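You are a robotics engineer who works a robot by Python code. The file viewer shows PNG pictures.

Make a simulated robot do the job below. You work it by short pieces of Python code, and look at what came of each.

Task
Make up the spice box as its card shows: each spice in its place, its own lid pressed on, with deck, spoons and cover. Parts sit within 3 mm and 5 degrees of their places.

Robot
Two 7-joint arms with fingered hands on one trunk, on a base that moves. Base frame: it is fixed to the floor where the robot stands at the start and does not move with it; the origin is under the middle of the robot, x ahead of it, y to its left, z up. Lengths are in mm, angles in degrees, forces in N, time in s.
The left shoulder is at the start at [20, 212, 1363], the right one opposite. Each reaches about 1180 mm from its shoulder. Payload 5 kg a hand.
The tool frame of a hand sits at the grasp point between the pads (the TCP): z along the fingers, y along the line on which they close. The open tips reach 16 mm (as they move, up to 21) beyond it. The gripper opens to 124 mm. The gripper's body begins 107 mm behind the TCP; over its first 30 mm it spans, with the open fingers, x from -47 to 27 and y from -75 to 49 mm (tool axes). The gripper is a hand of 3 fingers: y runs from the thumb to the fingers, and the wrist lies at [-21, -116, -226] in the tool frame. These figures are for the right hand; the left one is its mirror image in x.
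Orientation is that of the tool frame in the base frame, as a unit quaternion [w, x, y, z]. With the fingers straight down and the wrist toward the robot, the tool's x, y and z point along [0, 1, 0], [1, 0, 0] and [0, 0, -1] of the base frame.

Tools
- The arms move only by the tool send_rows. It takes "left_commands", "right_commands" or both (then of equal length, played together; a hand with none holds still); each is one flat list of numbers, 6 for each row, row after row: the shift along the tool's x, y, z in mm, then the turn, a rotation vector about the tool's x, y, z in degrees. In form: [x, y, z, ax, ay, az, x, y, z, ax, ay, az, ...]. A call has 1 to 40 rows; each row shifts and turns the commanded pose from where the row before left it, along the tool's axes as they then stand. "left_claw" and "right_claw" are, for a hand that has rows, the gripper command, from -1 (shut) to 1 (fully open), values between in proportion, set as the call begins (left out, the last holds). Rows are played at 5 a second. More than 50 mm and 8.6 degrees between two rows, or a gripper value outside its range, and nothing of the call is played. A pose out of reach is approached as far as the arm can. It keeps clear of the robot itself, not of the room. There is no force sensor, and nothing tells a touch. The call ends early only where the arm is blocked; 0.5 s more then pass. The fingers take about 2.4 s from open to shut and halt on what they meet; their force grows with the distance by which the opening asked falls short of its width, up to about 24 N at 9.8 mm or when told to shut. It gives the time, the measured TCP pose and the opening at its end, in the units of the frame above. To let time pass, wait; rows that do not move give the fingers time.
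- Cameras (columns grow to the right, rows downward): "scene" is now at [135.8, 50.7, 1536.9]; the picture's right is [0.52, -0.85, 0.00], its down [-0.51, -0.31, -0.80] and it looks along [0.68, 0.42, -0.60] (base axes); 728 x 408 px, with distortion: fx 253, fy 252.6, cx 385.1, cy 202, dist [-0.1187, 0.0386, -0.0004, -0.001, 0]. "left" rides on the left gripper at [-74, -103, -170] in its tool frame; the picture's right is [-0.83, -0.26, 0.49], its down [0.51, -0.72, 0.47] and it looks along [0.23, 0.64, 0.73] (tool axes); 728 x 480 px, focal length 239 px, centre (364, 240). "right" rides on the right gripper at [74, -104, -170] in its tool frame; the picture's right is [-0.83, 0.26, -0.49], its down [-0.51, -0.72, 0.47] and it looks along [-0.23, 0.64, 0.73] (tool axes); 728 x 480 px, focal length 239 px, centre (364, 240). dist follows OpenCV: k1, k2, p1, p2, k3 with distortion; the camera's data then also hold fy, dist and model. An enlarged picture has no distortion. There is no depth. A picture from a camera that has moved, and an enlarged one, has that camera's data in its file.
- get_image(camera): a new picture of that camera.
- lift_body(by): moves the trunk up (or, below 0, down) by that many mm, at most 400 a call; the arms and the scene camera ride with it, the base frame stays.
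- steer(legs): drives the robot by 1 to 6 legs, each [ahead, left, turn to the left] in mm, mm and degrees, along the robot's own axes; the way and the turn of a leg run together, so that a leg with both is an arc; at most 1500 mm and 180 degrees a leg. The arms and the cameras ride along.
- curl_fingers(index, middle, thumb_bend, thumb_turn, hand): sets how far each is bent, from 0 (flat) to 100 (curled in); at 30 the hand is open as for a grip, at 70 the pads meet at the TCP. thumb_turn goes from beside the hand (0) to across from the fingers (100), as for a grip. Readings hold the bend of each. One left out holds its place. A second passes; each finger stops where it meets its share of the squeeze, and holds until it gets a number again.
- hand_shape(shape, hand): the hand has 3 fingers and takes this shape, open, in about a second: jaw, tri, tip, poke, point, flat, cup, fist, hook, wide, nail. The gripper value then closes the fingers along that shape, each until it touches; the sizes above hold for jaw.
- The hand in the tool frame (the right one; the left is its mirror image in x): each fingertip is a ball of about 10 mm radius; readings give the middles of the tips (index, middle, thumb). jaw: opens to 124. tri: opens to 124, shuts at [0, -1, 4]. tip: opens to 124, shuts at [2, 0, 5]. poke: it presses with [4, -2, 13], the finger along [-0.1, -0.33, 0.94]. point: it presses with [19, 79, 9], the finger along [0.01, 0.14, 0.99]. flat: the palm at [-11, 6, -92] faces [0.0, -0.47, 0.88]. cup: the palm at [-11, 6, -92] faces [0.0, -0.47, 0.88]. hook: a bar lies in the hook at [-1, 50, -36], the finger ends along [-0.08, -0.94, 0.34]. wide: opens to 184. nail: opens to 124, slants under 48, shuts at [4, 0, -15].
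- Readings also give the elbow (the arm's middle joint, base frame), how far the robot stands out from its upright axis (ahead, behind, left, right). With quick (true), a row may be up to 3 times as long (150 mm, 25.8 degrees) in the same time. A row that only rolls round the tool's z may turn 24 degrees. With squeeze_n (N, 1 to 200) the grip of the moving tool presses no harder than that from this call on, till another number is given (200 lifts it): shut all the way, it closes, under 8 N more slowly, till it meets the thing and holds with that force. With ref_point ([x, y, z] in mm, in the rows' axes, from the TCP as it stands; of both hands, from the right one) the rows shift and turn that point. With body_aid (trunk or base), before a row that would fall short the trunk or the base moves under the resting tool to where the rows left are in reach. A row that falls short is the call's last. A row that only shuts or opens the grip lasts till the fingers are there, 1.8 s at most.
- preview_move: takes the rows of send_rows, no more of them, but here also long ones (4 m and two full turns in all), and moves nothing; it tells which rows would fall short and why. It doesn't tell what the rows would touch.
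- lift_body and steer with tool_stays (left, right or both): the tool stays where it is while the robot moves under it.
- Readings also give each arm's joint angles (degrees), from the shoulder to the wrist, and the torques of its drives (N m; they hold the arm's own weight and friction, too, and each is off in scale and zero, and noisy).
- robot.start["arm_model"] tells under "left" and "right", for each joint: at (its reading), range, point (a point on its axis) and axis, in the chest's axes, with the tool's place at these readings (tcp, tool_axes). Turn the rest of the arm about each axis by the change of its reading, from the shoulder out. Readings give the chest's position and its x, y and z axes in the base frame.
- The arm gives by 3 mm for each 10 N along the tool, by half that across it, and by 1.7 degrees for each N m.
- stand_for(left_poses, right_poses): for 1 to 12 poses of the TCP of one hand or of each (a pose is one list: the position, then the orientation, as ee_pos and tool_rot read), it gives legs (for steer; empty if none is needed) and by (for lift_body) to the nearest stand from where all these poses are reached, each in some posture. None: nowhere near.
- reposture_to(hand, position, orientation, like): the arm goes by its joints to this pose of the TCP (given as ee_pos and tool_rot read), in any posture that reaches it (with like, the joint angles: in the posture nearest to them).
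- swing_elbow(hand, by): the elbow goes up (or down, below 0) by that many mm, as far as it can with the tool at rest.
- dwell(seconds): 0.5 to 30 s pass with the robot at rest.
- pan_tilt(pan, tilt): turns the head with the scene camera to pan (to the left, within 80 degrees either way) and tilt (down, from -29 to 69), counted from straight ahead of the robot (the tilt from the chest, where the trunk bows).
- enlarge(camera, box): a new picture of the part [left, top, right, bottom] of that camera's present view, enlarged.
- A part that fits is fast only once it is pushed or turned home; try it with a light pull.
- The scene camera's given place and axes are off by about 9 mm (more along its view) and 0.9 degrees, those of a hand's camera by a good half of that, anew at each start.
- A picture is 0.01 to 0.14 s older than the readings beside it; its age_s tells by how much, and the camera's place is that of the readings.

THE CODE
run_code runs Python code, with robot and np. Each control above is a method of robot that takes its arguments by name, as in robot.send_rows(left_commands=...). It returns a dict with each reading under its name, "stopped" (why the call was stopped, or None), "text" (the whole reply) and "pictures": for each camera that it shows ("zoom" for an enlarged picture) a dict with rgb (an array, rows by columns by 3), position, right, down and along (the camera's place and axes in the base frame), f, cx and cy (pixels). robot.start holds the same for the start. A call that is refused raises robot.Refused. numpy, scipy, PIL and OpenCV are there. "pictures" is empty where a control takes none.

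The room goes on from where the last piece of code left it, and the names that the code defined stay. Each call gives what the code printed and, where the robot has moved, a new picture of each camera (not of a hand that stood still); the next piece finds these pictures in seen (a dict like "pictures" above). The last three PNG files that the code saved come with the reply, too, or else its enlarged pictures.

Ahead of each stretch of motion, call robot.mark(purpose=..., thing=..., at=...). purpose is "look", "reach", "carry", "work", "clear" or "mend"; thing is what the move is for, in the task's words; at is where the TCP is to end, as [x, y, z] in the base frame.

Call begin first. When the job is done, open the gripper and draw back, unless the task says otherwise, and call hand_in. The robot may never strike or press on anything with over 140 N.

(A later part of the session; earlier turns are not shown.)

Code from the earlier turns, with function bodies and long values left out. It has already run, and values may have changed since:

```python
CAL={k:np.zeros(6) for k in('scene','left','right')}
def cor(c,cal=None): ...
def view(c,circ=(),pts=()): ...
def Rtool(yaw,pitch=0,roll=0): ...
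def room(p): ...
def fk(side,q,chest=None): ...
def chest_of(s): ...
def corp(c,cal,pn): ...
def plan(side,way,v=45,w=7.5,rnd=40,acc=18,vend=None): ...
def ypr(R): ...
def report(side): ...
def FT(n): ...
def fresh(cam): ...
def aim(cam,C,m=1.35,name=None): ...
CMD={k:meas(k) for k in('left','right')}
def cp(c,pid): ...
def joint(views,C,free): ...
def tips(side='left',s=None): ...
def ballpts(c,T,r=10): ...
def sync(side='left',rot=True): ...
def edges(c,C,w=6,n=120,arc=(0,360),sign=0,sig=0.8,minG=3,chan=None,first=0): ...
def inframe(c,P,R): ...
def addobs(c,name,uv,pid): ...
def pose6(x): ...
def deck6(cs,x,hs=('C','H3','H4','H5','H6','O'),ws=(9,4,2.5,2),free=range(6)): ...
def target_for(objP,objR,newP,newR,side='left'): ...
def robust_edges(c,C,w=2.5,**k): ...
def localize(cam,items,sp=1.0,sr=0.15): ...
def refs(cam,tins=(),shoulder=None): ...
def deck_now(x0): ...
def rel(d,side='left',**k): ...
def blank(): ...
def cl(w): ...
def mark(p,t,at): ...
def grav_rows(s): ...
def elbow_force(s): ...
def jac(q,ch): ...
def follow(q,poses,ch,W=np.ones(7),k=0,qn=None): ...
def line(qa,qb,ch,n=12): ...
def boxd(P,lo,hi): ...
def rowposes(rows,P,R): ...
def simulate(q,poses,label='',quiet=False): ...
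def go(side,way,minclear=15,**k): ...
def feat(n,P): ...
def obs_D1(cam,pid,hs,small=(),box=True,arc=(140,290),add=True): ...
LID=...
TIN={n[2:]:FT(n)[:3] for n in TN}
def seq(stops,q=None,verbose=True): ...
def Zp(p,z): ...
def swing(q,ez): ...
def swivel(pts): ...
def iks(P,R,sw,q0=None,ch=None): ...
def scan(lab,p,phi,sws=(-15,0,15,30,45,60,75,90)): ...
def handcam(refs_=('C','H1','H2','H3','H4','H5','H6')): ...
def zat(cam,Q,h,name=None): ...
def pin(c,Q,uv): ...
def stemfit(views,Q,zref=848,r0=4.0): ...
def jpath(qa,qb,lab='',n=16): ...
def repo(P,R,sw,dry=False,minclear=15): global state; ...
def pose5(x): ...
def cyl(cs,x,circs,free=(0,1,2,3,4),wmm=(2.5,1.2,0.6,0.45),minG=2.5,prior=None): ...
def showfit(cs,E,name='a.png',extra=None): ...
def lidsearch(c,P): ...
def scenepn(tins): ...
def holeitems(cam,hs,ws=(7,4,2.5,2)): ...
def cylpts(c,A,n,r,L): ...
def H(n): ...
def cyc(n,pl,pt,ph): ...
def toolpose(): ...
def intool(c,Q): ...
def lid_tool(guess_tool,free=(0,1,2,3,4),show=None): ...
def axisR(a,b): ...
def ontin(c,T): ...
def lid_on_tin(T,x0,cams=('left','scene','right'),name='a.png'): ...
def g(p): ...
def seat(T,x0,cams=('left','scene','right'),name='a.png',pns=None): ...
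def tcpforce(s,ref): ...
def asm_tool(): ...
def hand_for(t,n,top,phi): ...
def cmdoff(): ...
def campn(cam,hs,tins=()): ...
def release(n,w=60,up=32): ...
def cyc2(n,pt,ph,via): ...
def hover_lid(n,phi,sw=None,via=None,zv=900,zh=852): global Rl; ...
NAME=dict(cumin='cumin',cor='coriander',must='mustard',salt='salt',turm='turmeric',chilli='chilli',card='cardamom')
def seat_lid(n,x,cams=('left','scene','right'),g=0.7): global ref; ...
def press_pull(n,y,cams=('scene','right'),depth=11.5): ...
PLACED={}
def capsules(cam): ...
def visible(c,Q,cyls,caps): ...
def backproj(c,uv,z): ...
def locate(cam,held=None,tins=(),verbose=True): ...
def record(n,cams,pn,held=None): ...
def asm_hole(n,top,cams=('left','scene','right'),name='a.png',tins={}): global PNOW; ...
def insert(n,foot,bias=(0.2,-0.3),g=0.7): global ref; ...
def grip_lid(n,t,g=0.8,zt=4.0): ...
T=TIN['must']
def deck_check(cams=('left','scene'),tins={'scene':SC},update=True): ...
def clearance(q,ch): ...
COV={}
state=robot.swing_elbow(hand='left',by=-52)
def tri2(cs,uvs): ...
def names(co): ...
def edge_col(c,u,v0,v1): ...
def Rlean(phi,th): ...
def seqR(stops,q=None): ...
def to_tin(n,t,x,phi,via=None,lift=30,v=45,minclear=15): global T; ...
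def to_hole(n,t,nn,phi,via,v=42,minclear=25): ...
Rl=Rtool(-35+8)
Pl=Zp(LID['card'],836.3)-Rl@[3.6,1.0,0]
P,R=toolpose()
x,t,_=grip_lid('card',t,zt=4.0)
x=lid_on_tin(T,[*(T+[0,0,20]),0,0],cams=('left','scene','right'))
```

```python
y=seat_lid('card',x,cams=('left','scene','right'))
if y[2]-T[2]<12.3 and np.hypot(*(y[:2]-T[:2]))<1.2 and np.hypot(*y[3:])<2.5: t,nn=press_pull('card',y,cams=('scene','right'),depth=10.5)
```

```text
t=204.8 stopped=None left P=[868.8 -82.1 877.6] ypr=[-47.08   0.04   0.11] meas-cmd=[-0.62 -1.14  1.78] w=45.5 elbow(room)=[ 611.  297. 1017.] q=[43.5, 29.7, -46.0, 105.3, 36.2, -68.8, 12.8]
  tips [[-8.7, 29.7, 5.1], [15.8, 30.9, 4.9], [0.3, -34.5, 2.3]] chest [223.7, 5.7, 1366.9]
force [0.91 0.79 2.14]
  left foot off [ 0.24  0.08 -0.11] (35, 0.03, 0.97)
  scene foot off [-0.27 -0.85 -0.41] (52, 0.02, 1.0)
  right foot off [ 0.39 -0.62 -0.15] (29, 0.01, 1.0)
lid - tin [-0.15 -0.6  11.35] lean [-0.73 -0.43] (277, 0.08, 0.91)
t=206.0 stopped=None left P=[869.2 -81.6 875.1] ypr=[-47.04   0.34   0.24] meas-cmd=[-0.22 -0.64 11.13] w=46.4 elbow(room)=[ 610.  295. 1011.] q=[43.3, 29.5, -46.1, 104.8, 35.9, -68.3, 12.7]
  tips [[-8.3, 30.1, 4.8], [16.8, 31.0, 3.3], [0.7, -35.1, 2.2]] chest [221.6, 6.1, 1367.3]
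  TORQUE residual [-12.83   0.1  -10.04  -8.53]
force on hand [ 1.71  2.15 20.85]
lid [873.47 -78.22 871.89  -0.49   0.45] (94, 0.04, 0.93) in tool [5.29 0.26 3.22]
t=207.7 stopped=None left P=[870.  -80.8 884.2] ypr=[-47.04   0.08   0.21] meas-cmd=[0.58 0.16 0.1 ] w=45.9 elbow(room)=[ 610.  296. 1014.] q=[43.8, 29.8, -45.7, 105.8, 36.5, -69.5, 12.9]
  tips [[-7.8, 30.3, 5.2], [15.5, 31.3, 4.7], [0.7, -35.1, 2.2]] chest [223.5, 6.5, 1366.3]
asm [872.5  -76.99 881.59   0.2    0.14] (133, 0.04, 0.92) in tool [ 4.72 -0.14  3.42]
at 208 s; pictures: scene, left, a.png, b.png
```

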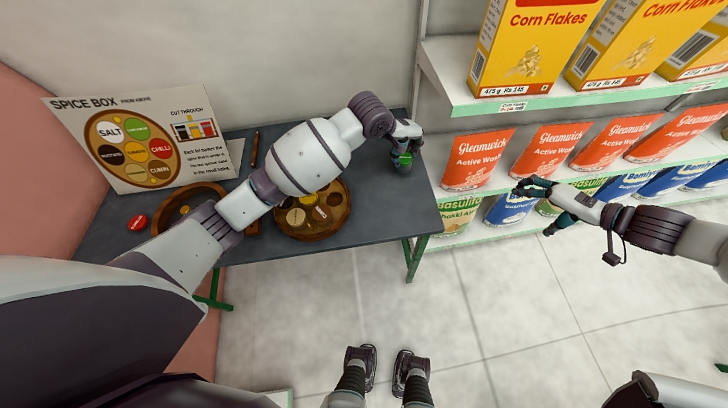

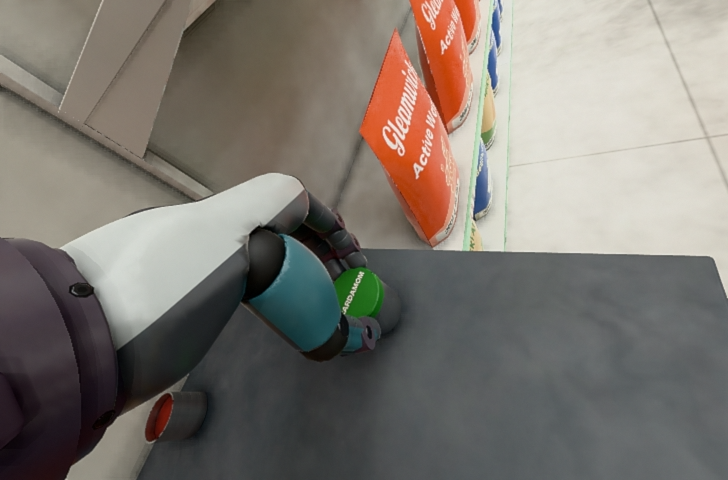

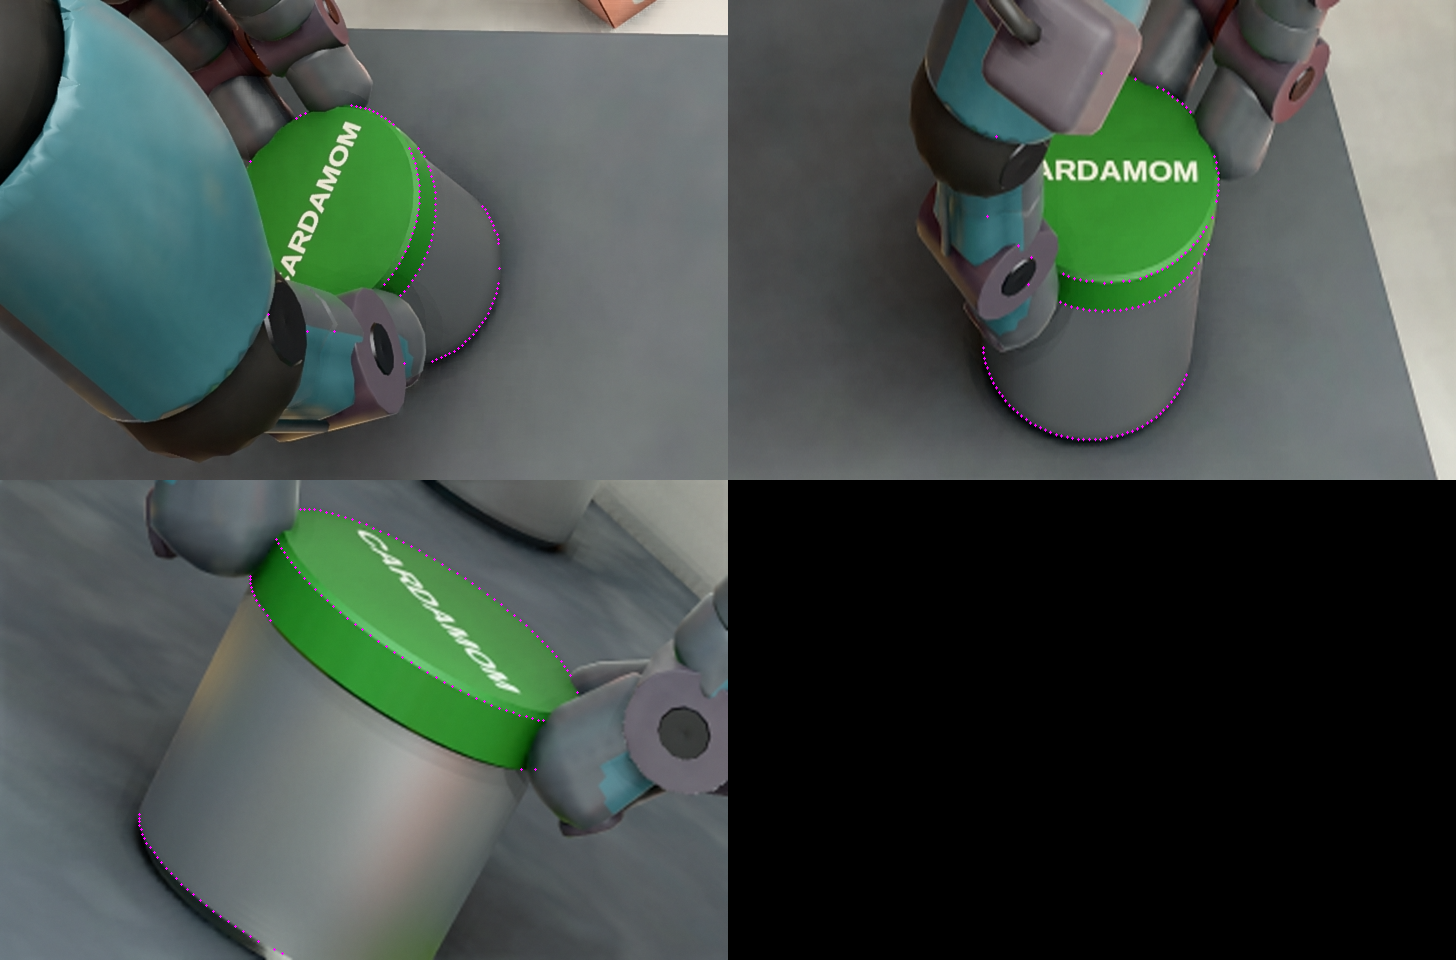

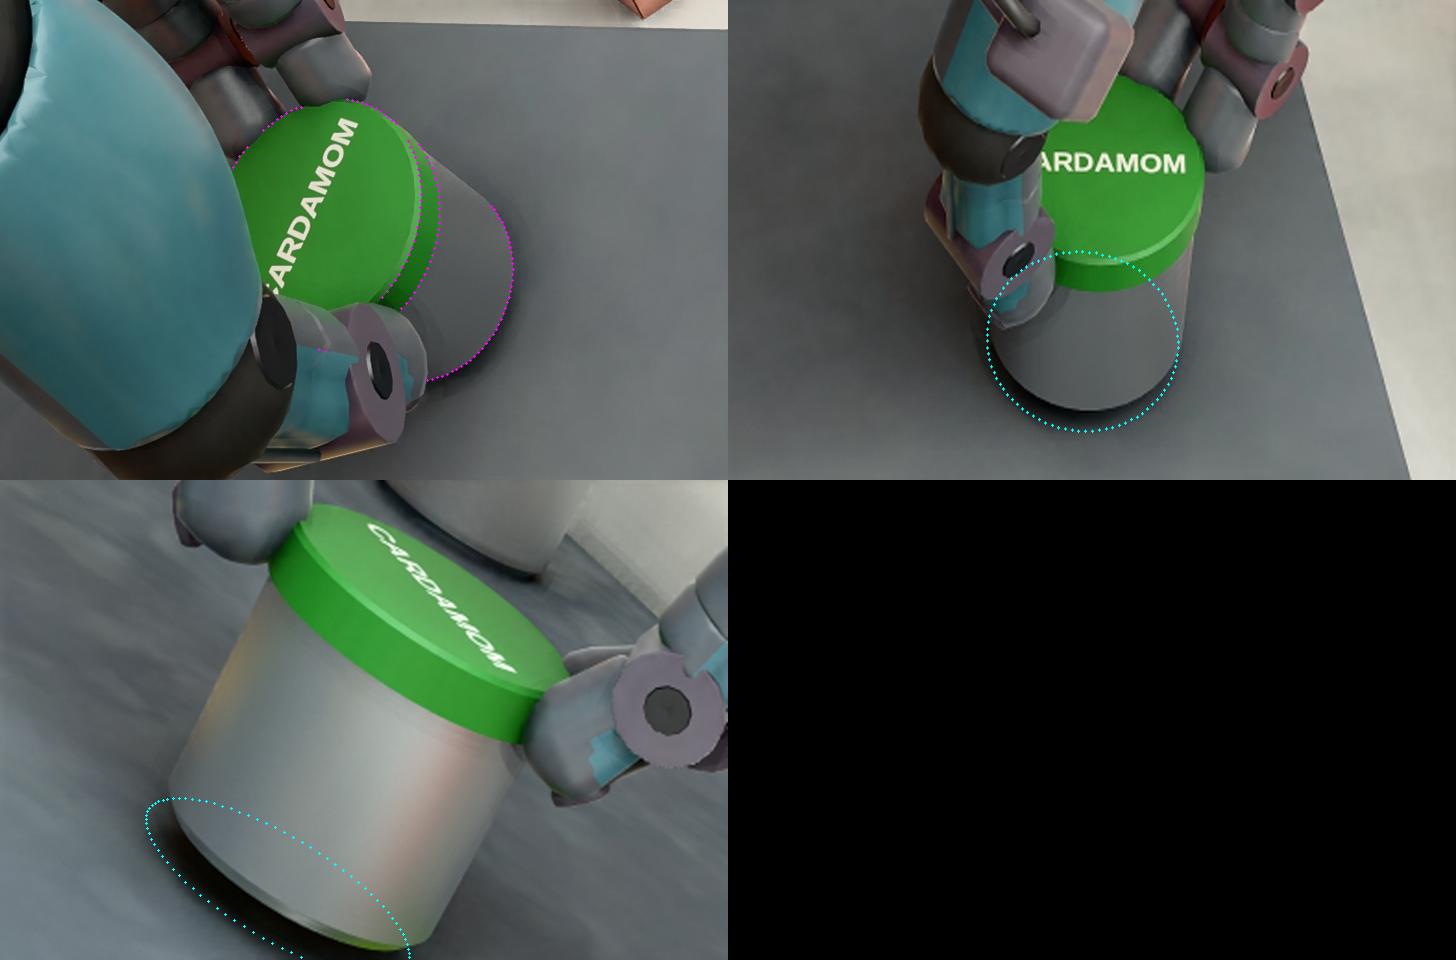

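```python
def gapphi(n,a,b,t):
    A=room(PLACED[a])-room(H(n));B=room(PLACED[b])-room(H(n));A=A[:2]/np.linalg.norm(A[:2]);B=B[:2]/np.linalg.norm(B[:2]);g=np.degrees(np.arctan2(*(A+B)[::-1]))
    th=np.array(state['left_fingertips'][2]);off=np.degrees(np.arctan2(t[0]-0.4,35));print('gap',g,'off',off);return g-180-off
ph=gapphi('card','turm','salt',t);P=CMD['left'][0].copy()
to_hole('card',t,nn,ph,lambda Pt:[(Zp(P,925)+[-3,12,0],None),(Zp(0.4*P+0.6*Pt,942),'t'),(Zp(Pt,938),'t')],v=36)
SC=('T_chilli',)
x,foot=asm_hole('card',903.4,cams=('left','scene','right'),tins={'scene':SC})
```

```text
gap 119.47547157435818 off 7.04009324201708
[798.64 179.98 907.61] [-59.57   0.11   0.46]
plan q [ 28  63 -32 118  68 -54 -12] elbow [ 526  539 1148] near {'hand-Rshelf': 58, 'upper-table': 60, 'fore-table': 60} limit j4 24
t=211.4 stopped=None left P=[800.  179.3 907.6] ypr=[-59.62   0.17   0.19] meas-cmd=[ 1.36 -0.68 -0.01] w=45.9 elbow(room)=[ 526.  539. 1152.] q=[27.9, 63.4, -33.0, 118.0, 68.3, -53.5, -12.6]
  tips [[-9.3, 29.4, 4.8], [14.8, 31.5, 5.1], [0.7, -35.1, 2.2]] chest [223.2, 6.6, 1366.6]
  left pn [-0.08 -0.09  0.76  0.21  0.54  0.3 ] n 487 med 0.29 good 0.78
  scene pn [ 0.61  1.09  0.53  0.06 -0.07  0.05] n 632 med 0.23 good 0.77
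  right pn [-4.48 -3.64 -5.04 -0.44  0.42 -0.  ] n 449 med 0.34 good 0.69
top - hole [ 0.47  0.79 59.62] lean [0.42 0.21] (391, 0.06, 0.9) foot - hole [0.06 0.58 3.62] grip depth 5.0
at 211 s; pictures: scene, left, a.png
```

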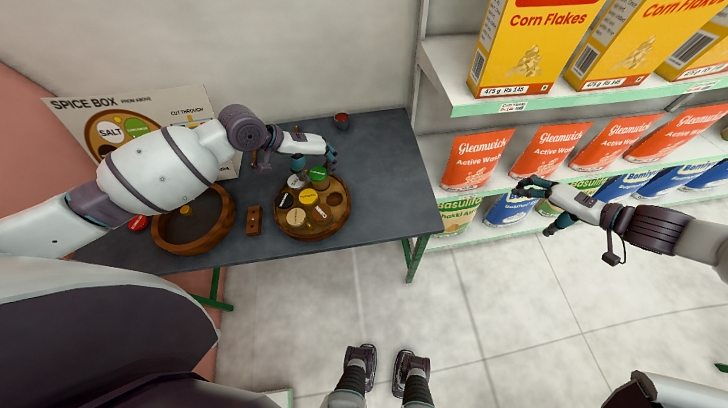

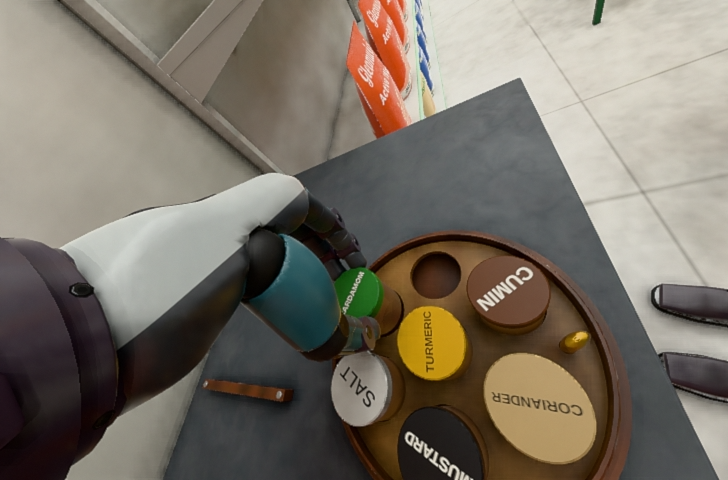

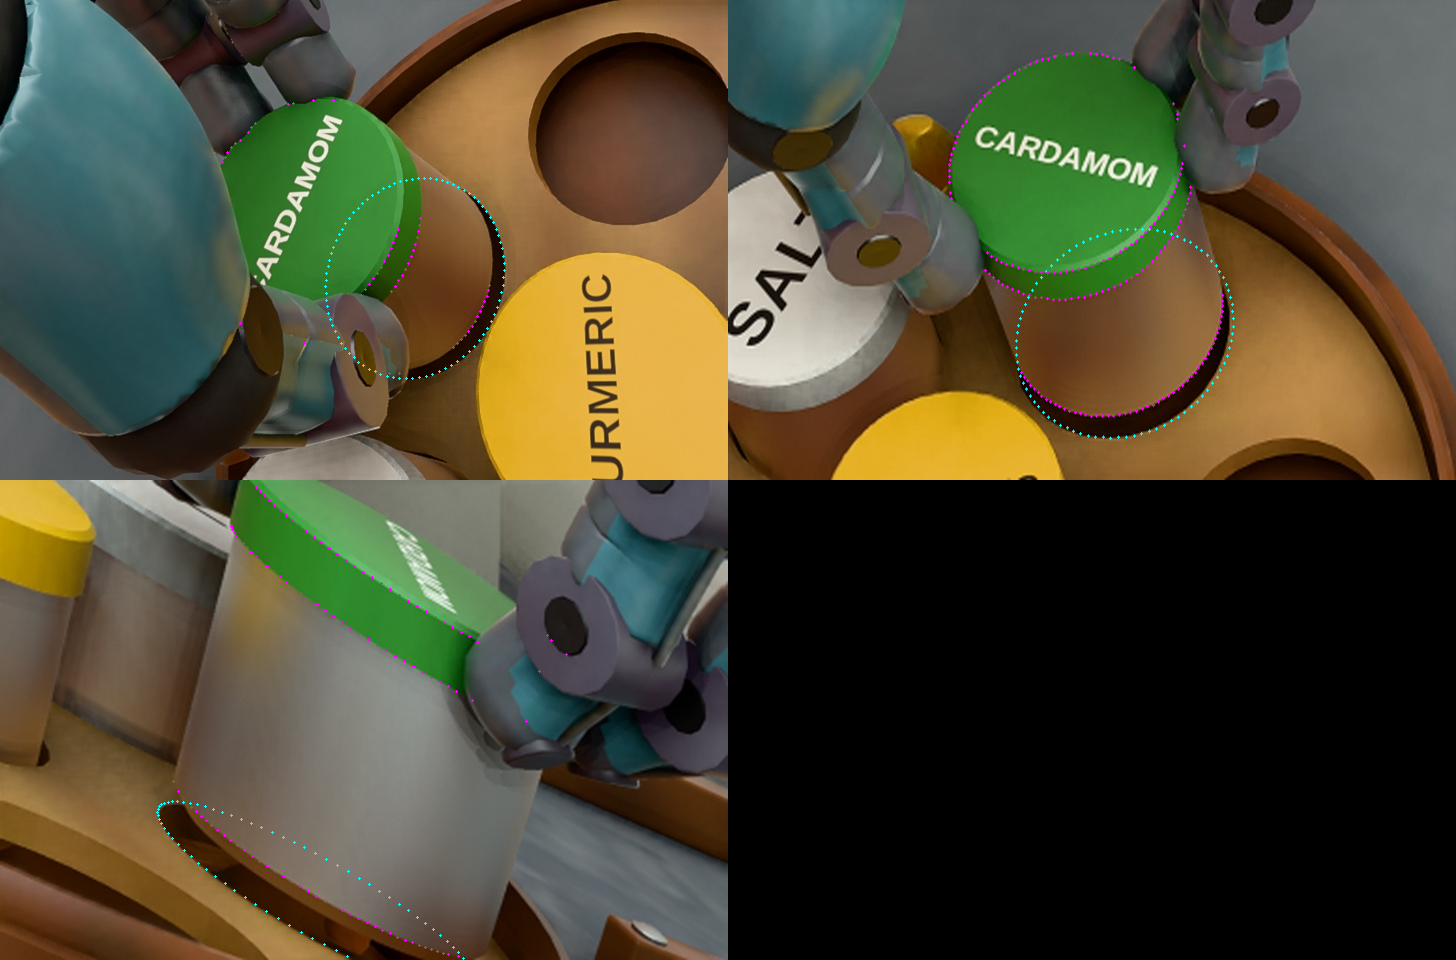

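```python
ok=insert('card',foot,bias=(0,0),g=0.5);print(ok)
if ok: release('card',w=54,up=36)
```

```text
t=213.1 stopped=None left P=[798.3 179.8 886.5] ypr=[-59.62   0.17   0.19] meas-cmd=[-0.31  0.11  0.41] w=45.9 elbow(room)=[ 524.  534. 1143.] q=[26.8, 62.5, -33.8, 116.7, 67.2, -52.0, -13.6]
  tips [[-9.3, 29.4, 4.8], [14.8, 31.5, 5.1], [0.7, -35.1, 2.2]] chest [223.3, 6.6, 1366.5]
force [-0.05  0.05  0.54]
  left pn [0.87 0.55 1.09 0.31 0.51 0.3 ] n 463 med 0.31 good 0.76
lid - hole [ 0.03 -0.63 37.05] [-0.23  0.53] (97, 0.04, 0.89)
True
t=214.7 stopped=None left P=[798.3 179.7 886.1] ypr=[-59.62   0.17   0.19] meas-cmd=[-0.31  0.01  0.81] w=53.2 elbow(room)=[ 521.  536. 1138.] q=[26.8, 62.5, -33.8, 116.6, 67.1, -52.0, -13.6]
  tips [[-8.4, 36.1, 4.8], [15.6, 36.5, 6.1], [-0.2, -38.3, 3.5]] chest [223.1, 6.6, 1366.6]
t=215.9 stopped=None left P=[798.9 179.7 919.9] ypr=[-59.4   0.2   0.3] meas-cmd=[ 0.29  0.01 -1.39] w=52.9 elbow(room)=[ 532.  540. 1154.] q=[28.5, 64.0, -32.5, 119.1, 68.8, -54.4, -11.7]
  tips [[-8.4, 36.1, 4.8], [15.6, 36.5, 6.1], [-0.2, -38.3, 3.5]] chest [223.1, 6.6, 1366.6]
at 216 s; pictures: scene, left, b.png
```

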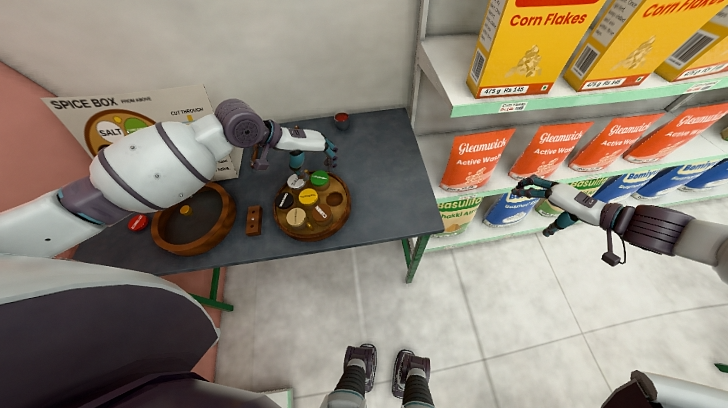

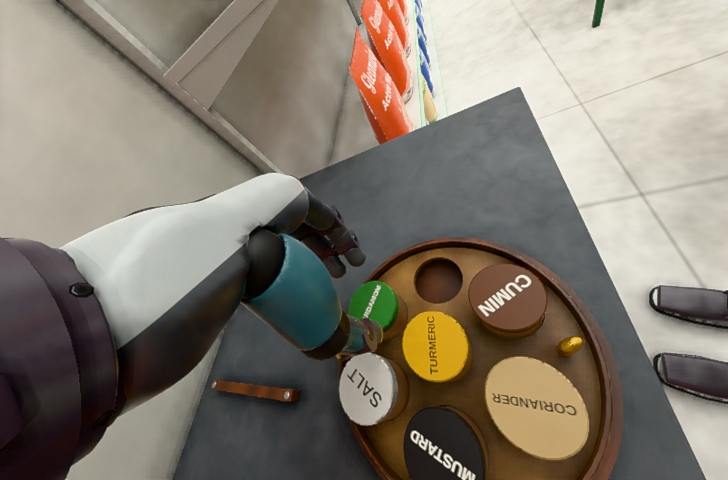

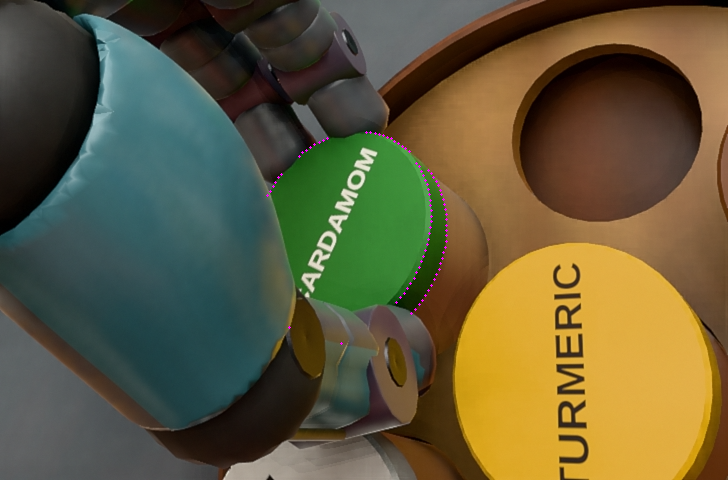

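```python
PNOW={cam:locate(cam,tins=SC if cam=='scene' else ())[0] for cam in('left','scene')}
for n in('card','salt','cumin'): record(n,('left','scene'),PNOW)
ch=chest_of(state);qn=np.array(state['left_joint angles'])
for phi in(-30,0,30):
    print('phi',phi);q=None
    for sw in(0,15,30,45,60,75,90,105,120):
        q,e=iks(Zp(LID['chilli'],836),Rtool(phi+8),sw,q);o,m=clearance(q,ch);o.pop('hand-table');k=min(o,key=o.get)
        print('  ',sw,q.round().astype(int),room(fk('left',q,ch)[2][3]).round().astype(int),k,round(o[k]),'lim',round(m.min()),round(e,1))
```

```text
left pn [-0.23  0.46  0.39  0.21  0.47  0.35] n 504 med 0.31 good 0.77
  scene pn [ 0.73  1.09  0.63  0.07 -0.08  0.06] n 662 med 0.24 good 0.75
card lid - hole [-1.49  0.4  39.29] lean [ 0.07 -0.11] (267, 0.05, 0.97)
salt lid - hole [-0.24  0.37 39.37] lean [-0.11  0.09] (225, 0.05, 0.85)
cumin lid - hole [ 0.68  0.03 37.89] lean [ 0.5  -0.76] (269, 0.07, 0.9)
phi -30
   0 [  20   28   71   79   38 -101  -76] [456 388 962] fore-pink 55 lim 14 0.0
   15 [ 11  31  64  79  50 -94 -68] [402 429 970] fore-pink 55 lim 21 0.0
   30 [  1  36  57  79  61 -86 -63] [356 474 994] fore-pink 55 lim 29 0.0
   45 [ -8  41  51  79  72 -77 -59] [ 320  519 1033] upper-Lshelf 18 lim 38 0.0
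   60 [-18  47  46  79  83 -68 -57] [ 298  560 1083] upper-Lshelf -4 lim 47 0.0
   75 [-28  54  42  79  94 -58 -57] [ 291  596 1141] upper-Lshelf 4 lim 38 0.0
   90 [-39  61  39  79 107 -48 -59] [ 299  623 1203] fore-pink 55 lim 27 0.0
   105 [-52  68  39  79 122 -39 -65] [ 322  640 1266] fore-pink 55 lim 14 0.0
   120 [-71  75  45  79 143 -32 -76] [ 357  646 1324] fore-pink 55 lim -5 0.0
phi 0
   0 [ 18  21  71  90  29 -88 -49] [429 343 932] fing-card 55 lim 27 0.0
   15 [  8  25  64  90  39 -82 -40] [369 392 941] fing-card 55 lim 33 0.0
   30 [ -2  30  58  90  47 -75 -32] [317 444 968] upper-Lshelf 36 lim 40 0.0
   45 [-12  36  52  90  55 -66 -25] [ 279  496 1011] upper-Lshelf -19 lim 49 0.0
   60 [-22  42  47  90  62 -57 -18] [ 256  545 1067] upper-Lshelf -46 lim 44 0.0
   75 [-32  49  44  90  69 -47 -13] [ 249  588 1132] upper-Lshelf -32 lim 34 0.0
   90 [-44  57  42  90  76 -36  -8] [ 260  620 1202] upper-Lshelf 37 lim 22 0.0
   105 [-58  64  43  90  82 -25  -4] [ 288  641 1272] fing-card 55 lim 8 0.0
   120 [-77  71  50  90  91 -15  -2] [ 330  649 1337] fing-card 55 lim -11 0.0
phi 30
   0 [ 17  16  68  97  13 -79 -19] [415 304 915] fore-table 53 lim 36 0.0
   15 [  7  20  61  97  19 -76  -8] [354 360 925] fing-card 58 lim 39 0.0
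   30 [ -3  26  54  97  26 -71   3] [303 421 953] upper-Lshelf 39 lim 44 0.0
   45 [-12  33  49  97  31 -66  14] [266 481 999] upper-Lshelf -23 lim 47 0.0
   60 [-22  40  44  97  36 -59  25] [ 246  536 1058] upper-Lshelf -56 lim 44 0.0
   75 [-32  48  41  97  39 -52  37] [ 244  584 1127] upper-Lshelf -39 lim 34 0.0
   90 [-44  57  39  97  40 -45  49] [ 259  620 1200] upper-Lshelf 35 lim 22 0.0
   105 [-58  65  42  97  39 -37  62] [ 291  642 1274] fing-card 58 lim 8 0.0
   120 [-80  73  52  97  35 -30  79] [ 338  649 1343] fing-card 58 lim -14 0.0
at 216 s; pictures: 839_zoom.png, 840_zoom.png, 841_zoom.png
```

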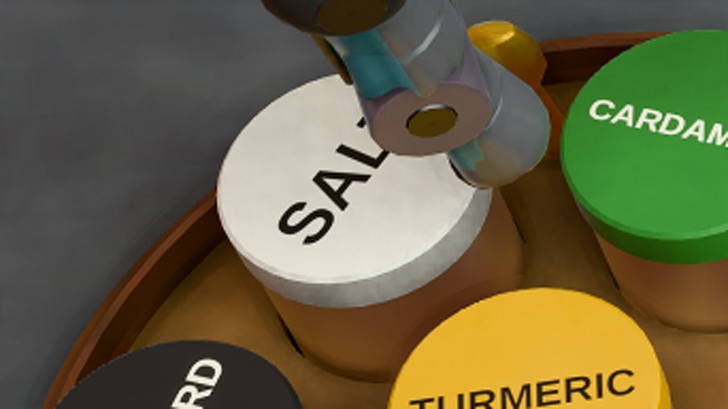

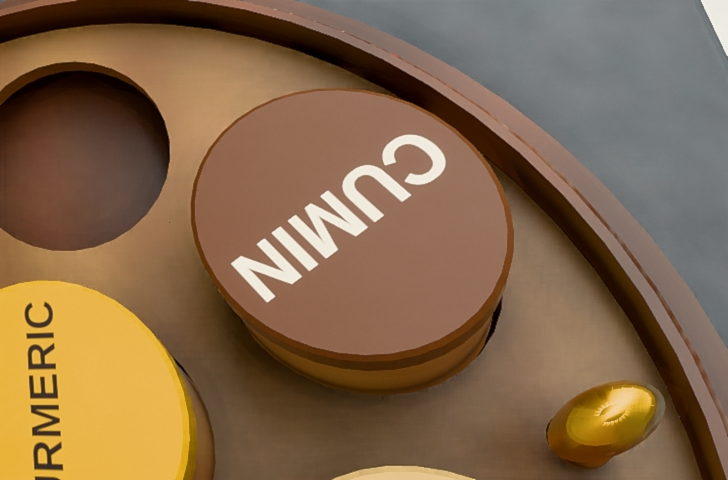

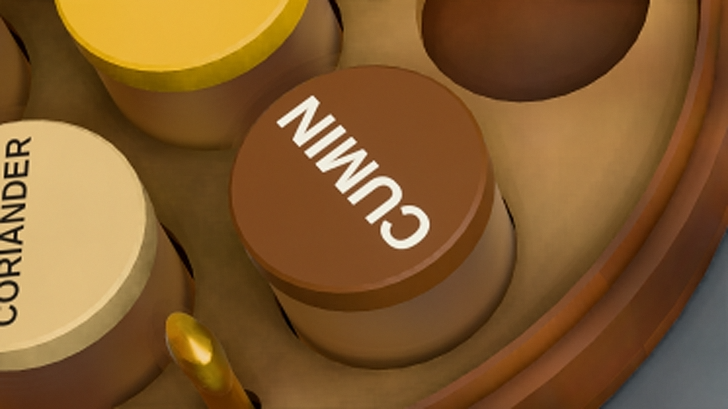

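```python
PLACED['card']=Zp(H('card')+[-0.8,0.2,0],880.5);PLACED['salt']=Zp(PLACED['salt'],880.6)
phi=-35
for Pm in(Zp(LID['chilli'],900),np.array([660,740,925.]),np.array([660,700,935.])):
  for sw in(15,30,45):
    print('---',Pm,sw)
    q=repo(Pm,Rtool(phi+8),sw,dry=True)
    q=seq([('lid',Zp(LID['chilli'],836),phi),('up',Zp(LID['chilli'],900),phi),('mid',np.array([740,560,940.]),-45),('mid2',np.array([900,260,930.]),-65),('tin',Zp(TIN['chilli'],900),-75),('tin',Zp(TIN['chilli'],870),-75),('up',Zp(TIN['chilli'],940),-75),('H4',Zp(H('chilli'),945),-67),('H4',Zp(H('chilli'),885),-67)],q=q,verbose=(Pm[1]==740))
```

```text
--- [690.  770.4 900. ] 15
repo q [  11   35   64   81   53 -102  -68] near {'fing-card': -10, 'fore-pink': 47, 'hand-pink': 47} max tilt 16.1
  path [[798, 181, 922], [869, 235, 960], [918, 307, 995], [943, 392, 1020], [940, 485, 1029], [911, 577, 1020], [857, 660, 993], [782, 727, 952], [690, 770, 900]]
--- [690.  770.4 900. ] 30
repo q [  1  39  59  81  64 -93 -63] near {'fing-card': -9, 'hand-card': 47, 'fore-pink': 47} max tilt 10.2
  path [[798, 181, 922], [855, 232, 946], [896, 298, 966], [916, 376, 979], [915, 461, 982], [891, 549, 974], [845, 634, 957], [776, 709, 931], [690, 770, 900]]
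--- [690.  770.4 900. ] 45
repo q [-10  44  54  81  75 -84 -59] near {'fing-card': -11, 'upper-Lshelf': 24, 'fore-Lshelf': 24} max tilt 5.2
  path [[798, 181, 922], [842, 231, 933], [874, 293, 940], [889, 366, 943], [888, 446, 941], [867, 531, 934], [826, 616, 923], [767, 697, 911], [690, 770, 900]]
--- [660. 740. 925.] 15
repo q [   9   32   67   91   54 -106  -64] near {'fing-card': 12, 'fore-pink': 73, 'hand-pink': 73} max tilt 14.9
  path [[798, 181, 922], [860, 225, 963], [904, 287, 1000], [925, 365, 1026], [921, 452, 1037], [891, 541, 1031], [836, 624, 1008], [757, 692, 971], [660, 740, 925]]
lid            q [ 11  33  63  76  52 -96 -73] elbow [406 438 977] near {'hand-table': 24, 'fore-pink': 47, 'hand-pink': 47} limit j6 12
up             q [  11   35   64   81   53 -102  -68] elbow [413 450 988] near {'hand-table': 45, 'fore-pink': 47, 'hand-pink': 47} limit j6 13
mid            q [  14   23   52  106   52 -109  -55] elbow [414 363 936] near {} limit j6 6
mid2           q [  29   14   20  103   42 -104  -51] elbow [514 237 935] near {'fore-table': 34, 'upper-table': 37, 'fing-card': 68} limit j6 6
tin            q [ 53  11   6  63  38 -90 -63] elbow [ 658  154 1037] near {'upper-table': 17, 'fore-table': 17, 'fing-back': 18} limit j6 13
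tin            q [ 52  11   6  61  38 -87 -65] elbow [ 654  154 1032] near {'fing-back': 18, 'hand-back': 19, 'fore-back': 21} limit j6 26
up             q [ 54  11   6  66  38 -94 -60] elbow [ 666  153 1046] near {'fing-back': 18, 'hand-back': 19, 'fore-back': 21} limit j6 21
H4             q [  16    5   13  128   38 -109  -41] elbow [393 194 891] near {'upper-table': 15, 'fore-table': 15, 'fing-back': 60} limit j6 6
H4             q [  12    4   13  124   37 -102  -46] elbow [355 200 886] near {'fore-table': 63} limit j6 8
--- [660. 740. 925.] 30
repo q [ -2  36  62  91  65 -96 -58] near {'fing-card': 15, 'upper-Lshelf': 36, 'fore-Lshelf': 36} max tilt 9.0
  path [[798, 181, 922], [847, 222, 949], [882, 279, 971], [899, 349, 986], [896, 430, 990], [870, 514, 985], [822, 598, 971], [751, 675, 949], [660, 740, 925]]
lid            q [  1  37  57  76  63 -88 -68] elbow [ 363  480 1000] near {'hand-table': 24, 'upper-Lshelf': 44, 'fore-Lshelf': 44} limit j6 21
up             q [  1  39  59  81  64 -93 -63] elbow [ 364  495 1014] near {'hand-table': 45, 'fore-pink': 47, 'hand-pink': 47} limit j6 22
mid            q [  3  31  47 106  63 -98 -48] elbow [363 438 969] near {'upper-Lshelf': 59, 'fore-Lshelf': 61} limit j6 17
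mid2           q [ 26  26  10 103  53 -95 -42] elbow [510 328 958] near {'upper-table': 53, 'fore-table': 53, 'fing-card': 68} limit j6 18
tin            q [ 53  18  -6  63  49 -85 -57] elbow [ 665  202 1046] near {'fing-back': 18, 'hand-back': 19, 'fore-back': 21} limit j6 22
tin            q [ 52  17  -6  61  49 -83 -59] elbow [ 661  200 1041] near {'fing-back': 18, 'hand-back': 19, 'fore-back': 21} limit j6 31
up             q [ 54  18  -5  66  49 -88 -55] elbow [ 673  204 1055] near {'fing-back': 18, 'hand-back': 19, 'fore-back': 21} limit j6 27
H4             q [ 14  20   5 128  48 -98 -29] elbow [410 311 916] near {'upper-table': 25, 'fore-table': 25, 'fing-back': 60} limit j4 16
H4             q [  9  19   4 124  45 -91 -34] elbow [375 313 910] near {'fore-table': 68} limit j4 17
--- [660. 740. 925.] 45
repo q [-14  41  58  91  76 -86 -55] near {'upper-Lshelf': -12, 'fore-Lshelf': -12, 'fing-card': 18} max tilt 4.3
  path [[798, 181, 922], [835, 221, 936], [860, 275, 946], [872, 340, 950], [868, 416, 950], [845, 497, 945], [803, 581, 937], [741, 664, 929], [660, 740, 925]]
lid            q [ -8  42  51  76  74 -80 -64] elbow [ 329  523 1038] near {'upper-Lshelf': -2, 'fore-Lshelf': -2, 'hand-table': 24} limit j6 31
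up             q [-10  44  54  81  75 -84 -59] elbow [ 326  538 1055] near {'upper-Lshelf': 24, 'fore-Lshelf': 24, 'hand-table': 45} limit j6 31
mid            q [ -8  41  42 106  72 -85 -43] elbow [ 326  511 1025] near {'upper-Lshelf': 14, 'fore-Lshelf': 14} limit j6 30
mid2           q [ 25  38   0 103  63 -83 -35] elbow [ 516  413 1005] near {'upper-Lshelf': 42, 'fore-Lshelf': 42, 'fing-card': 68} limit j6 31
tin            q [ 54  24 -17  63  59 -79 -53] elbow [ 674  244 1064] near {'fing-back': 18, 'hand-back': 19, 'fore-back': 21} limit j6 32
tin            q [ 54  23 -17  61  59 -77 -55] elbow [ 670  240 1058] near {'fing-back': 18, 'hand-back': 19, 'fore-back': 21} limit j6 36
up             q [ 56  25 -17  66  59 -82 -51] elbow [ 681  248 1074] near {'fing-back': 18, 'hand-back': 19, 'fore-back': 21} limit j6 33
H4             q [ 14  35  -4 128  55 -85 -18] elbow [441 416 973] near {'upper-table': 50, 'fore-table': 50, 'fing-back': 60} limit j4 16
H4             q [ 10  34  -6 124  52 -79 -23] elbow [412 415 963] near {} limit j4 17
--- [660. 700. 935.] 15
repo q [   8   29   66   98   55 -107  -60] near {'fing-card': 32, 'upper-Lshelf': 92, 'fore-Lshelf': 97} max tilt 14.2
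  path [[798, 181, 922], [854, 215, 964], [894, 268, 1001], [914, 337, 1028], [911, 418, 1040], [883, 502, 1035], [831, 582, 1014], [756, 650, 979], [660, 700, 935]]
--- [660. 700. 935.] 30
repo q [ -3  33  61  98  65 -97 -54] near {'upper-Lshelf': 29, 'fore-Lshelf': 29, 'fing-card': 34} max tilt 8.5
  path [[798, 181, 922], [841, 213, 950], [872, 261, 974], [887, 324, 989], [885, 397, 995], [862, 477, 991], [816, 558, 977], [749, 634, 958], [660, 700, 935]]
--- [660. 700. 935.] 45
repo q [-15  39  58  98  75 -86 -50] near {'upper-Lshelf': -27, 'fore-Lshelf': -27, 'fing-card': 41} max tilt 4.3
  path [[798, 181, 922], [829, 213, 938], [851, 258, 949], [861, 316, 955], [857, 385, 956], [836, 462, 952], [796, 543, 945], [738, 623, 938], [660, 700, 935]]
at 216 s; pictures: none, as the robot has not moved
```

```python
q0=np.array(state['left_joint angles']);P,R,pts=fk('left',q0,ch);print('now',room(pts[3]),swivel(pts))
for sw in(15,22,30):
    q,e=iks(P,R,sw,q0);o,m=clearance(q,ch);print('=== sw',sw,q.round(),room(fk('left',q,ch)[2][3]).round(),round(min(o.values())),m.min().round())
    for phi in(-20,10):
        print(' phi',phi)
        q2=seq([('mid',np.array([740,450,935.]),-25 if phi<0 else -5),('over',Zp(LID['chilli'],915),phi),('lid',Zp(LID['chilli'],836),phi)],q=q);print('  swivel',round(swivel(fk('left',q2,ch)[2])))
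        if sw==22: q2=seq([('up',Zp(LID['chilli'],900),phi),('mid',np.array([740,560,940.]),-25),('mid2',np.array([900,260,930.]),-55),('tin',Zp(TIN['chilli'],900),-75),('tin',Zp(TIN['chilli'],870),-75),('up',Zp(TIN['chilli'],940),-75),('H4',Zp(H('chilli'),945),-67),('H4',Zp(H('chilli'),885),-67)],q=q2)
```

```text
now [ 528.18  541.73 1154.92] 75.4000588129131
=== sw 15 [  17.   15.   11.  119.   46. -100.  -40.] [426. 272. 909.] 66 15.0
 phi -20
mid            q [  6  17  42 123  42 -97 -27] elbow [342 331 912] near {} limit j6 15
over           q [  4  35  63  88  55 -92 -50] elbow [367 464 988] near {'upper-Lshelf': 68} limit j6 19
lid            q [  4  31  61  83  53 -86 -56] elbow [360 443 972] near {'hand-table': 24, 'fing-card': 53, 'upper-Lshelf': 68} limit j6 25
  swivel 23
 phi 10
mid            q [  7  12  41 127  26 -95 -13] elbow [335 288 898] near {} limit j6 16
over           q [  6  27  63  98  35 -86 -24] elbow [363 413 952] near {} limit j4 19
lid            q [  6  24  62  93  35 -78 -28] elbow [352 389 938] near {'hand-table': 24, 'fing-card': 55, 'fore-table': 69} limit j6 32
  swivel 18
=== sw 22 [ 16.  21.   8. 119.  50. -96. -36.] [430. 315. 922.] 72 19.0
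 phi -20
mid            q [  2  22  39 123  45 -92 -22] elbow [324 374 928] near {} limit j6 20
over           q [ -1  37  60  88  59 -88 -47] elbow [ 344  485 1002] near {'upper-Lshelf': 41, 'fore-Lshelf': 41} limit j6 24
lid            q [ -1  34  58  83  58 -82 -53] elbow [340 465 985] near {'hand-table': 24, 'upper-Lshelf': 45, 'fore-Lshelf': 45} limit j6 29
  swivel 30
up             q [ -1  36  60  87  59 -87 -48] elbow [343 481 999] near {'upper-Lshelf': 45, 'hand-table': 45, 'fore-Lshelf': 45} limit j6 28
mid            q [  1  28  47 112  53 -91 -30] elbow [338 422 955] near {'upper-Lshelf': 44, 'fore-Lshelf': 44} limit j6 24
mid2           q [ 24  26  10 106  49 -91 -32] elbow [496 333 953] near {'fore-table': 55, 'fing-card': 58, 'upper-table': 62} limit j6 24
tin            q [ 53  19  -7  63  51 -84 -57] elbow [ 666  209 1048] near {'fing-back': 18, 'hand-back': 19, 'fore-back': 21} limit j6 25
tin            q [ 52  18  -7  61  50 -82 -59] elbow [ 662  207 1043] near {'fing-back': 18, 'hand-back': 19, 'fore-back': 21} limit j6 32
up             q [ 55  19  -7  66  51 -87 -54] elbow [ 674  212 1057] near {'fing-back': 18, 'hand-back': 19, 'fore-back': 21} limit j6 28
H4             q [ 14  22   3 128  49 -96 -27] elbow [414 329 923] near {'upper-table': 28, 'fore-table': 28, 'fing-back': 60} limit j4 16
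H4             q [  9  21   2 124  46 -90 -32] elbow [379 330 916] near {} limit j4 17
 phi 10
mid            q [  3  17  38 127  29 -92  -7] elbow [318 332 911] near {} limit j4 16
over           q [  1  30  61  98  39 -83 -20] elbow [337 438 965] near {'upper-Lshelf': 54, 'fore-Lshelf': 55} limit j4 19
lid            q [  1  26  59  93  38 -75 -24] elbow [328 414 950] near {'hand-table': 24, 'fing-card': 55, 'upper-Lshelf': 55} limit j6 35
  swivel 24
up             q [  1  29  61  97  39 -81 -21] elbow [335 433 962] near {'hand-table': 45, 'upper-Lshelf': 54, 'fore-Lshelf': 55} limit j6 34
mid            q [  1  28  47 112  53 -91 -30] elbow [338 422 955] near {'upper-Lshelf': 53, 'fore-Lshelf': 53} limit j6 24
mid2           q [ 24  26  10 106  49 -91 -32] elbow [496 333 953] near {'fore-table': 55, 'fing-card': 58, 'upper-table': 62} limit j6 24
tin            q [ 53  19  -7  63  51 -84 -57] elbow [ 666  209 1048] near {'fing-back': 18, 'hand-back': 19, 'fore-back': 21} limit j6 25
tin            q [ 52  18  -7  61  50 -82 -59] elbow [ 662  207 1043] near {'fing-back': 18, 'hand-back': 19, 'fore-back': 21} limit j6 32
up             q [ 55  19  -7  66  51 -87 -54] elbow [ 674  212 1057] near {'fing-back': 18, 'hand-back': 19, 'fore-back': 21} limit j6 28
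H4             q [ 14  22   3 128  49 -96 -27] elbow [414 329 923] near {'upper-table': 28, 'fore-table': 28, 'fing-back': 60} limit j4 16
H4             q [  9  21   2 124  46 -90 -32] elbow [380 330 916] near {} limit j4 17
=== sw 30 [ 15.  28.   4. 119.  54. -90. -32.] [438. 363. 944.] 82 25.0
 phi -20
mid            q [ -3  28  37 123  49 -86 -17] elbow [308 423 954] near {'upper-Lshelf': 41, 'fore-Lshelf': 41} limit j4 20
over           q [ -7  39  58  88  65 -83 -45] elbow [ 320  510 1024] near {'upper-Lshelf': 8, 'fore-Lshelf': 8} limit j4 24
lid            q [ -6  36  55  83  63 -77 -50] elbow [ 319  490 1005] near {'upper-Lshelf': 18, 'fore-Lshelf': 18, 'hand-table': 24} limit j6 34
  swivel 38
 phi 10
mid            q [ -2  22  35 127  32 -88  -1] elbow [302 383 933] near {'upper-Lshelf': 65, 'fore-Lshelf': 67} limit j4 16
over           q [ -5  33  59  98  43 -79 -15] elbow [309 468 986] near {'upper-Lshelf': 18, 'fore-Lshelf': 18} limit j4 19
lid            q [ -4  29  56  93  42 -71 -19] elbow [302 444 968] near {'upper-Lshelf': 20, 'fore-Lshelf': 20, 'hand-table': 24} limit j6 39
  swivel 33
at 216 s; pictures: none, as the robot has not moved
```

```python
phi=-5;Rl=Rtool(phi+8);Pl=Zp(LID['chilli'],836.3)-Rl@[3.6,1.0,0];mark('reach',NAME['chilli']+' lid',Pl)
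state=robot.swing_elbow(hand='left',by=-240);report('left');print(elbow_force(state)[0])
q=np.array(state['left_joint angles']);print(swivel(fk('left',q,chest_of(state))[2]))
way=[(np.array([745,430,935.]),Rtool(-20+8)),(Zp(Pl,925)+[6,-30,0],Rl),(Zp(Pl,885),Rl),(Zp(Pl,853),Rl)]
rows,_=plan('left',way,v=48,acc=14,vend=5,rnd=30);Pq,Rq,_=fk('left',q,chest_of(state));simulate(q,rowposes(rows,Pq,Rq),'plan');print(len(rows))
print(robot.preview_move(left_commands=[float(x) for r in rows for x in r])['text'])
```

```text
t=218.7 stopped=None left P=[799.4 179.3 920.7] ypr=[-59.62   0.26   0.52] meas-cmd=[ 0.79 -0.39 -0.59] w=52.9 elbow(room)=[427. 291. 912.] q=[16.8, 18.0, 9.7, 119.2, 47.9, -98.2, -38.3]
  tips [[-8.4, 36.1, 4.8], [15.6, 36.5, 6.1], [-0.2, -38.3, 3.5]] chest [223.9, 6.9, 1365.8]
[ 1.59  1.24 -1.59 -0.55]
18.32200101008285
plan q [  3  29  61  90  47 -81 -40] elbow [343 429 959] near {'hand-table': 40, 'upper-Lshelf': 61, 'fore-Lshelf': 63} limit j6 17
21
every row is in reach
left fingertips at the last pose, as now bent (base frame): [[726.0, 759.0, 848.0], [724.0, 784.0, 848.0], [651.0, 764.0, 849.0]]
at 219 s; pictures: scene
```

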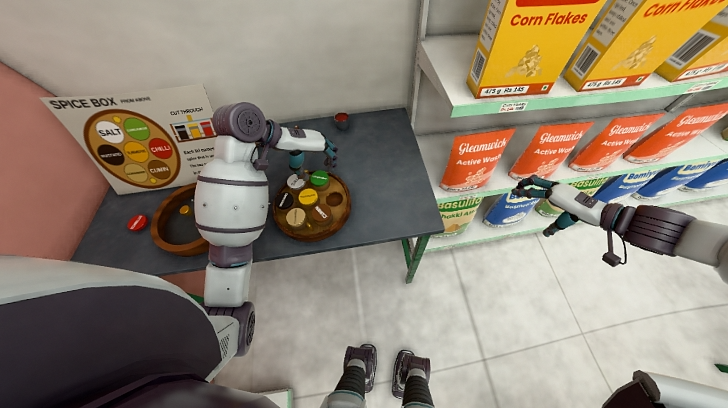

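```python
way=[(np.array([745,430,942.]),Rtool(-20+8)),(Zp(Pl,930)+[6,-30,0],Rl),(Zp(Pl,885),Rl),(Zp(Pl,853),Rl)]
go('left',way,claw=cl(68),v=48,acc=14,vend=5,rnd=30)
P,R=toolpose();x,t,_=lid_tool(R.T@(LID['chilli']+[0,0,.4]-P),free=(0,1,2),show='z0.png')
```

```text
t=223.1 stopped=None left P=[688.9 766.1 853.6] ypr=[ 2.84  0.16 -0.  ] meas-cmd=[-0.29 -0.65  0.6 ] w=65.6 elbow(room)=[347. 423. 956.] q=[3.0, 28.3, 61.8, 90.1, 46.3, -82.0, -40.1]
  tips [[-8.7, 42.2, 5.0], [15.9, 43.9, 4.9], [0.3, -45.7, 3.4]] chest [223.8, 6.5, 1366.1]
lid [690.01 770.26 833.49   0.     0.  ] (122, 0.02, 0.99) in tool [ 3.93  0.49 20.67]
at 223 s; pictures: scene, left, z0.png
```

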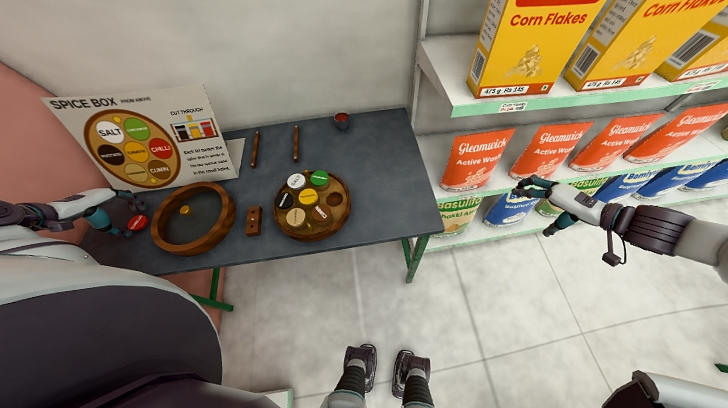

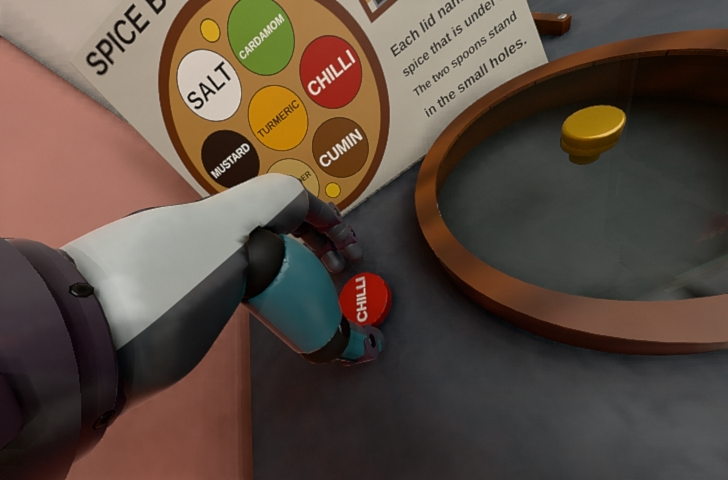

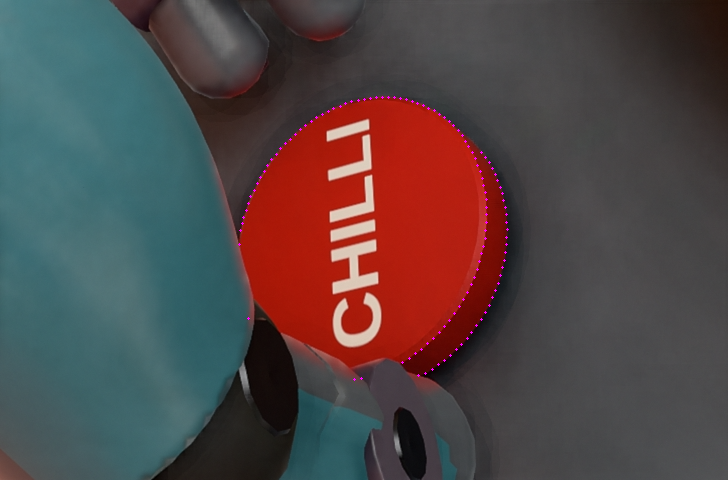

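```python
pS,_=locate('scene',tins=SC)
COV['L2k']=cor(aim('left',[698,570,880,22],1.6));COV['L2']=cor(aim('left',[698,570,860,120],1.05));COV['S2']=corp(aim('scene',[698,570,848,125],1.15),CAL,pS)
view(corp(aim('scene',[*FT('E_s')[:2],858,120],1.05),CAL,pS)).resize((1456,818)).save('a.png')
view(COV['L2k']).save('b.png')
x,t,_=grip_lid('chilli',t,zt=3.8);print(elbow_force(state)[0])
```

```text
scene pn [ 0.82  1.94  1.38  0.12 -0.1   0.1 ] n 746 med 0.27 good 0.71
t=224.2 stopped=None left P=[688.8 767.6 836.7] ypr=[ 2.84  0.16 -0.  ] meas-cmd=[-0.01  0.6   0.57] w=65.7 elbow(room)=[343. 419. 952.] q=[3.0, 27.7, 61.3, 88.7, 46.2, -80.3, -41.1]
  tips [[-8.7, 42.2, 5.0], [15.9, 43.9, 4.9], [0.3, -45.7, 3.4]] chest [223.6, 6.5, 1366.1]
t=225.7 stopped=None left P=[688.7 767.5 836.7] ypr=[ 2.84  0.16 -0.  ] meas-cmd=[-0.11  0.5   0.57] w=46.4 elbow(room)=[345. 421. 955.] q=[3.0, 27.7, 61.3, 88.7, 46.2, -80.3, -41.1]
  tips [[-9.1, 31.1, 5.6], [16.7, 32.4, 5.0], [-0.4, -34.2, 3.4]] chest [223.6, 6.5, 1366.0]
lid [690.05 770.42 832.43   0.84  -0.05] (91, 0.03, 0.95) in tool [4.6  0.32 3.62]
[-0.84  1.16 -0.23  0.06]
at 226 s; pictures: scene, left, a.png, b.png, z1.png
```

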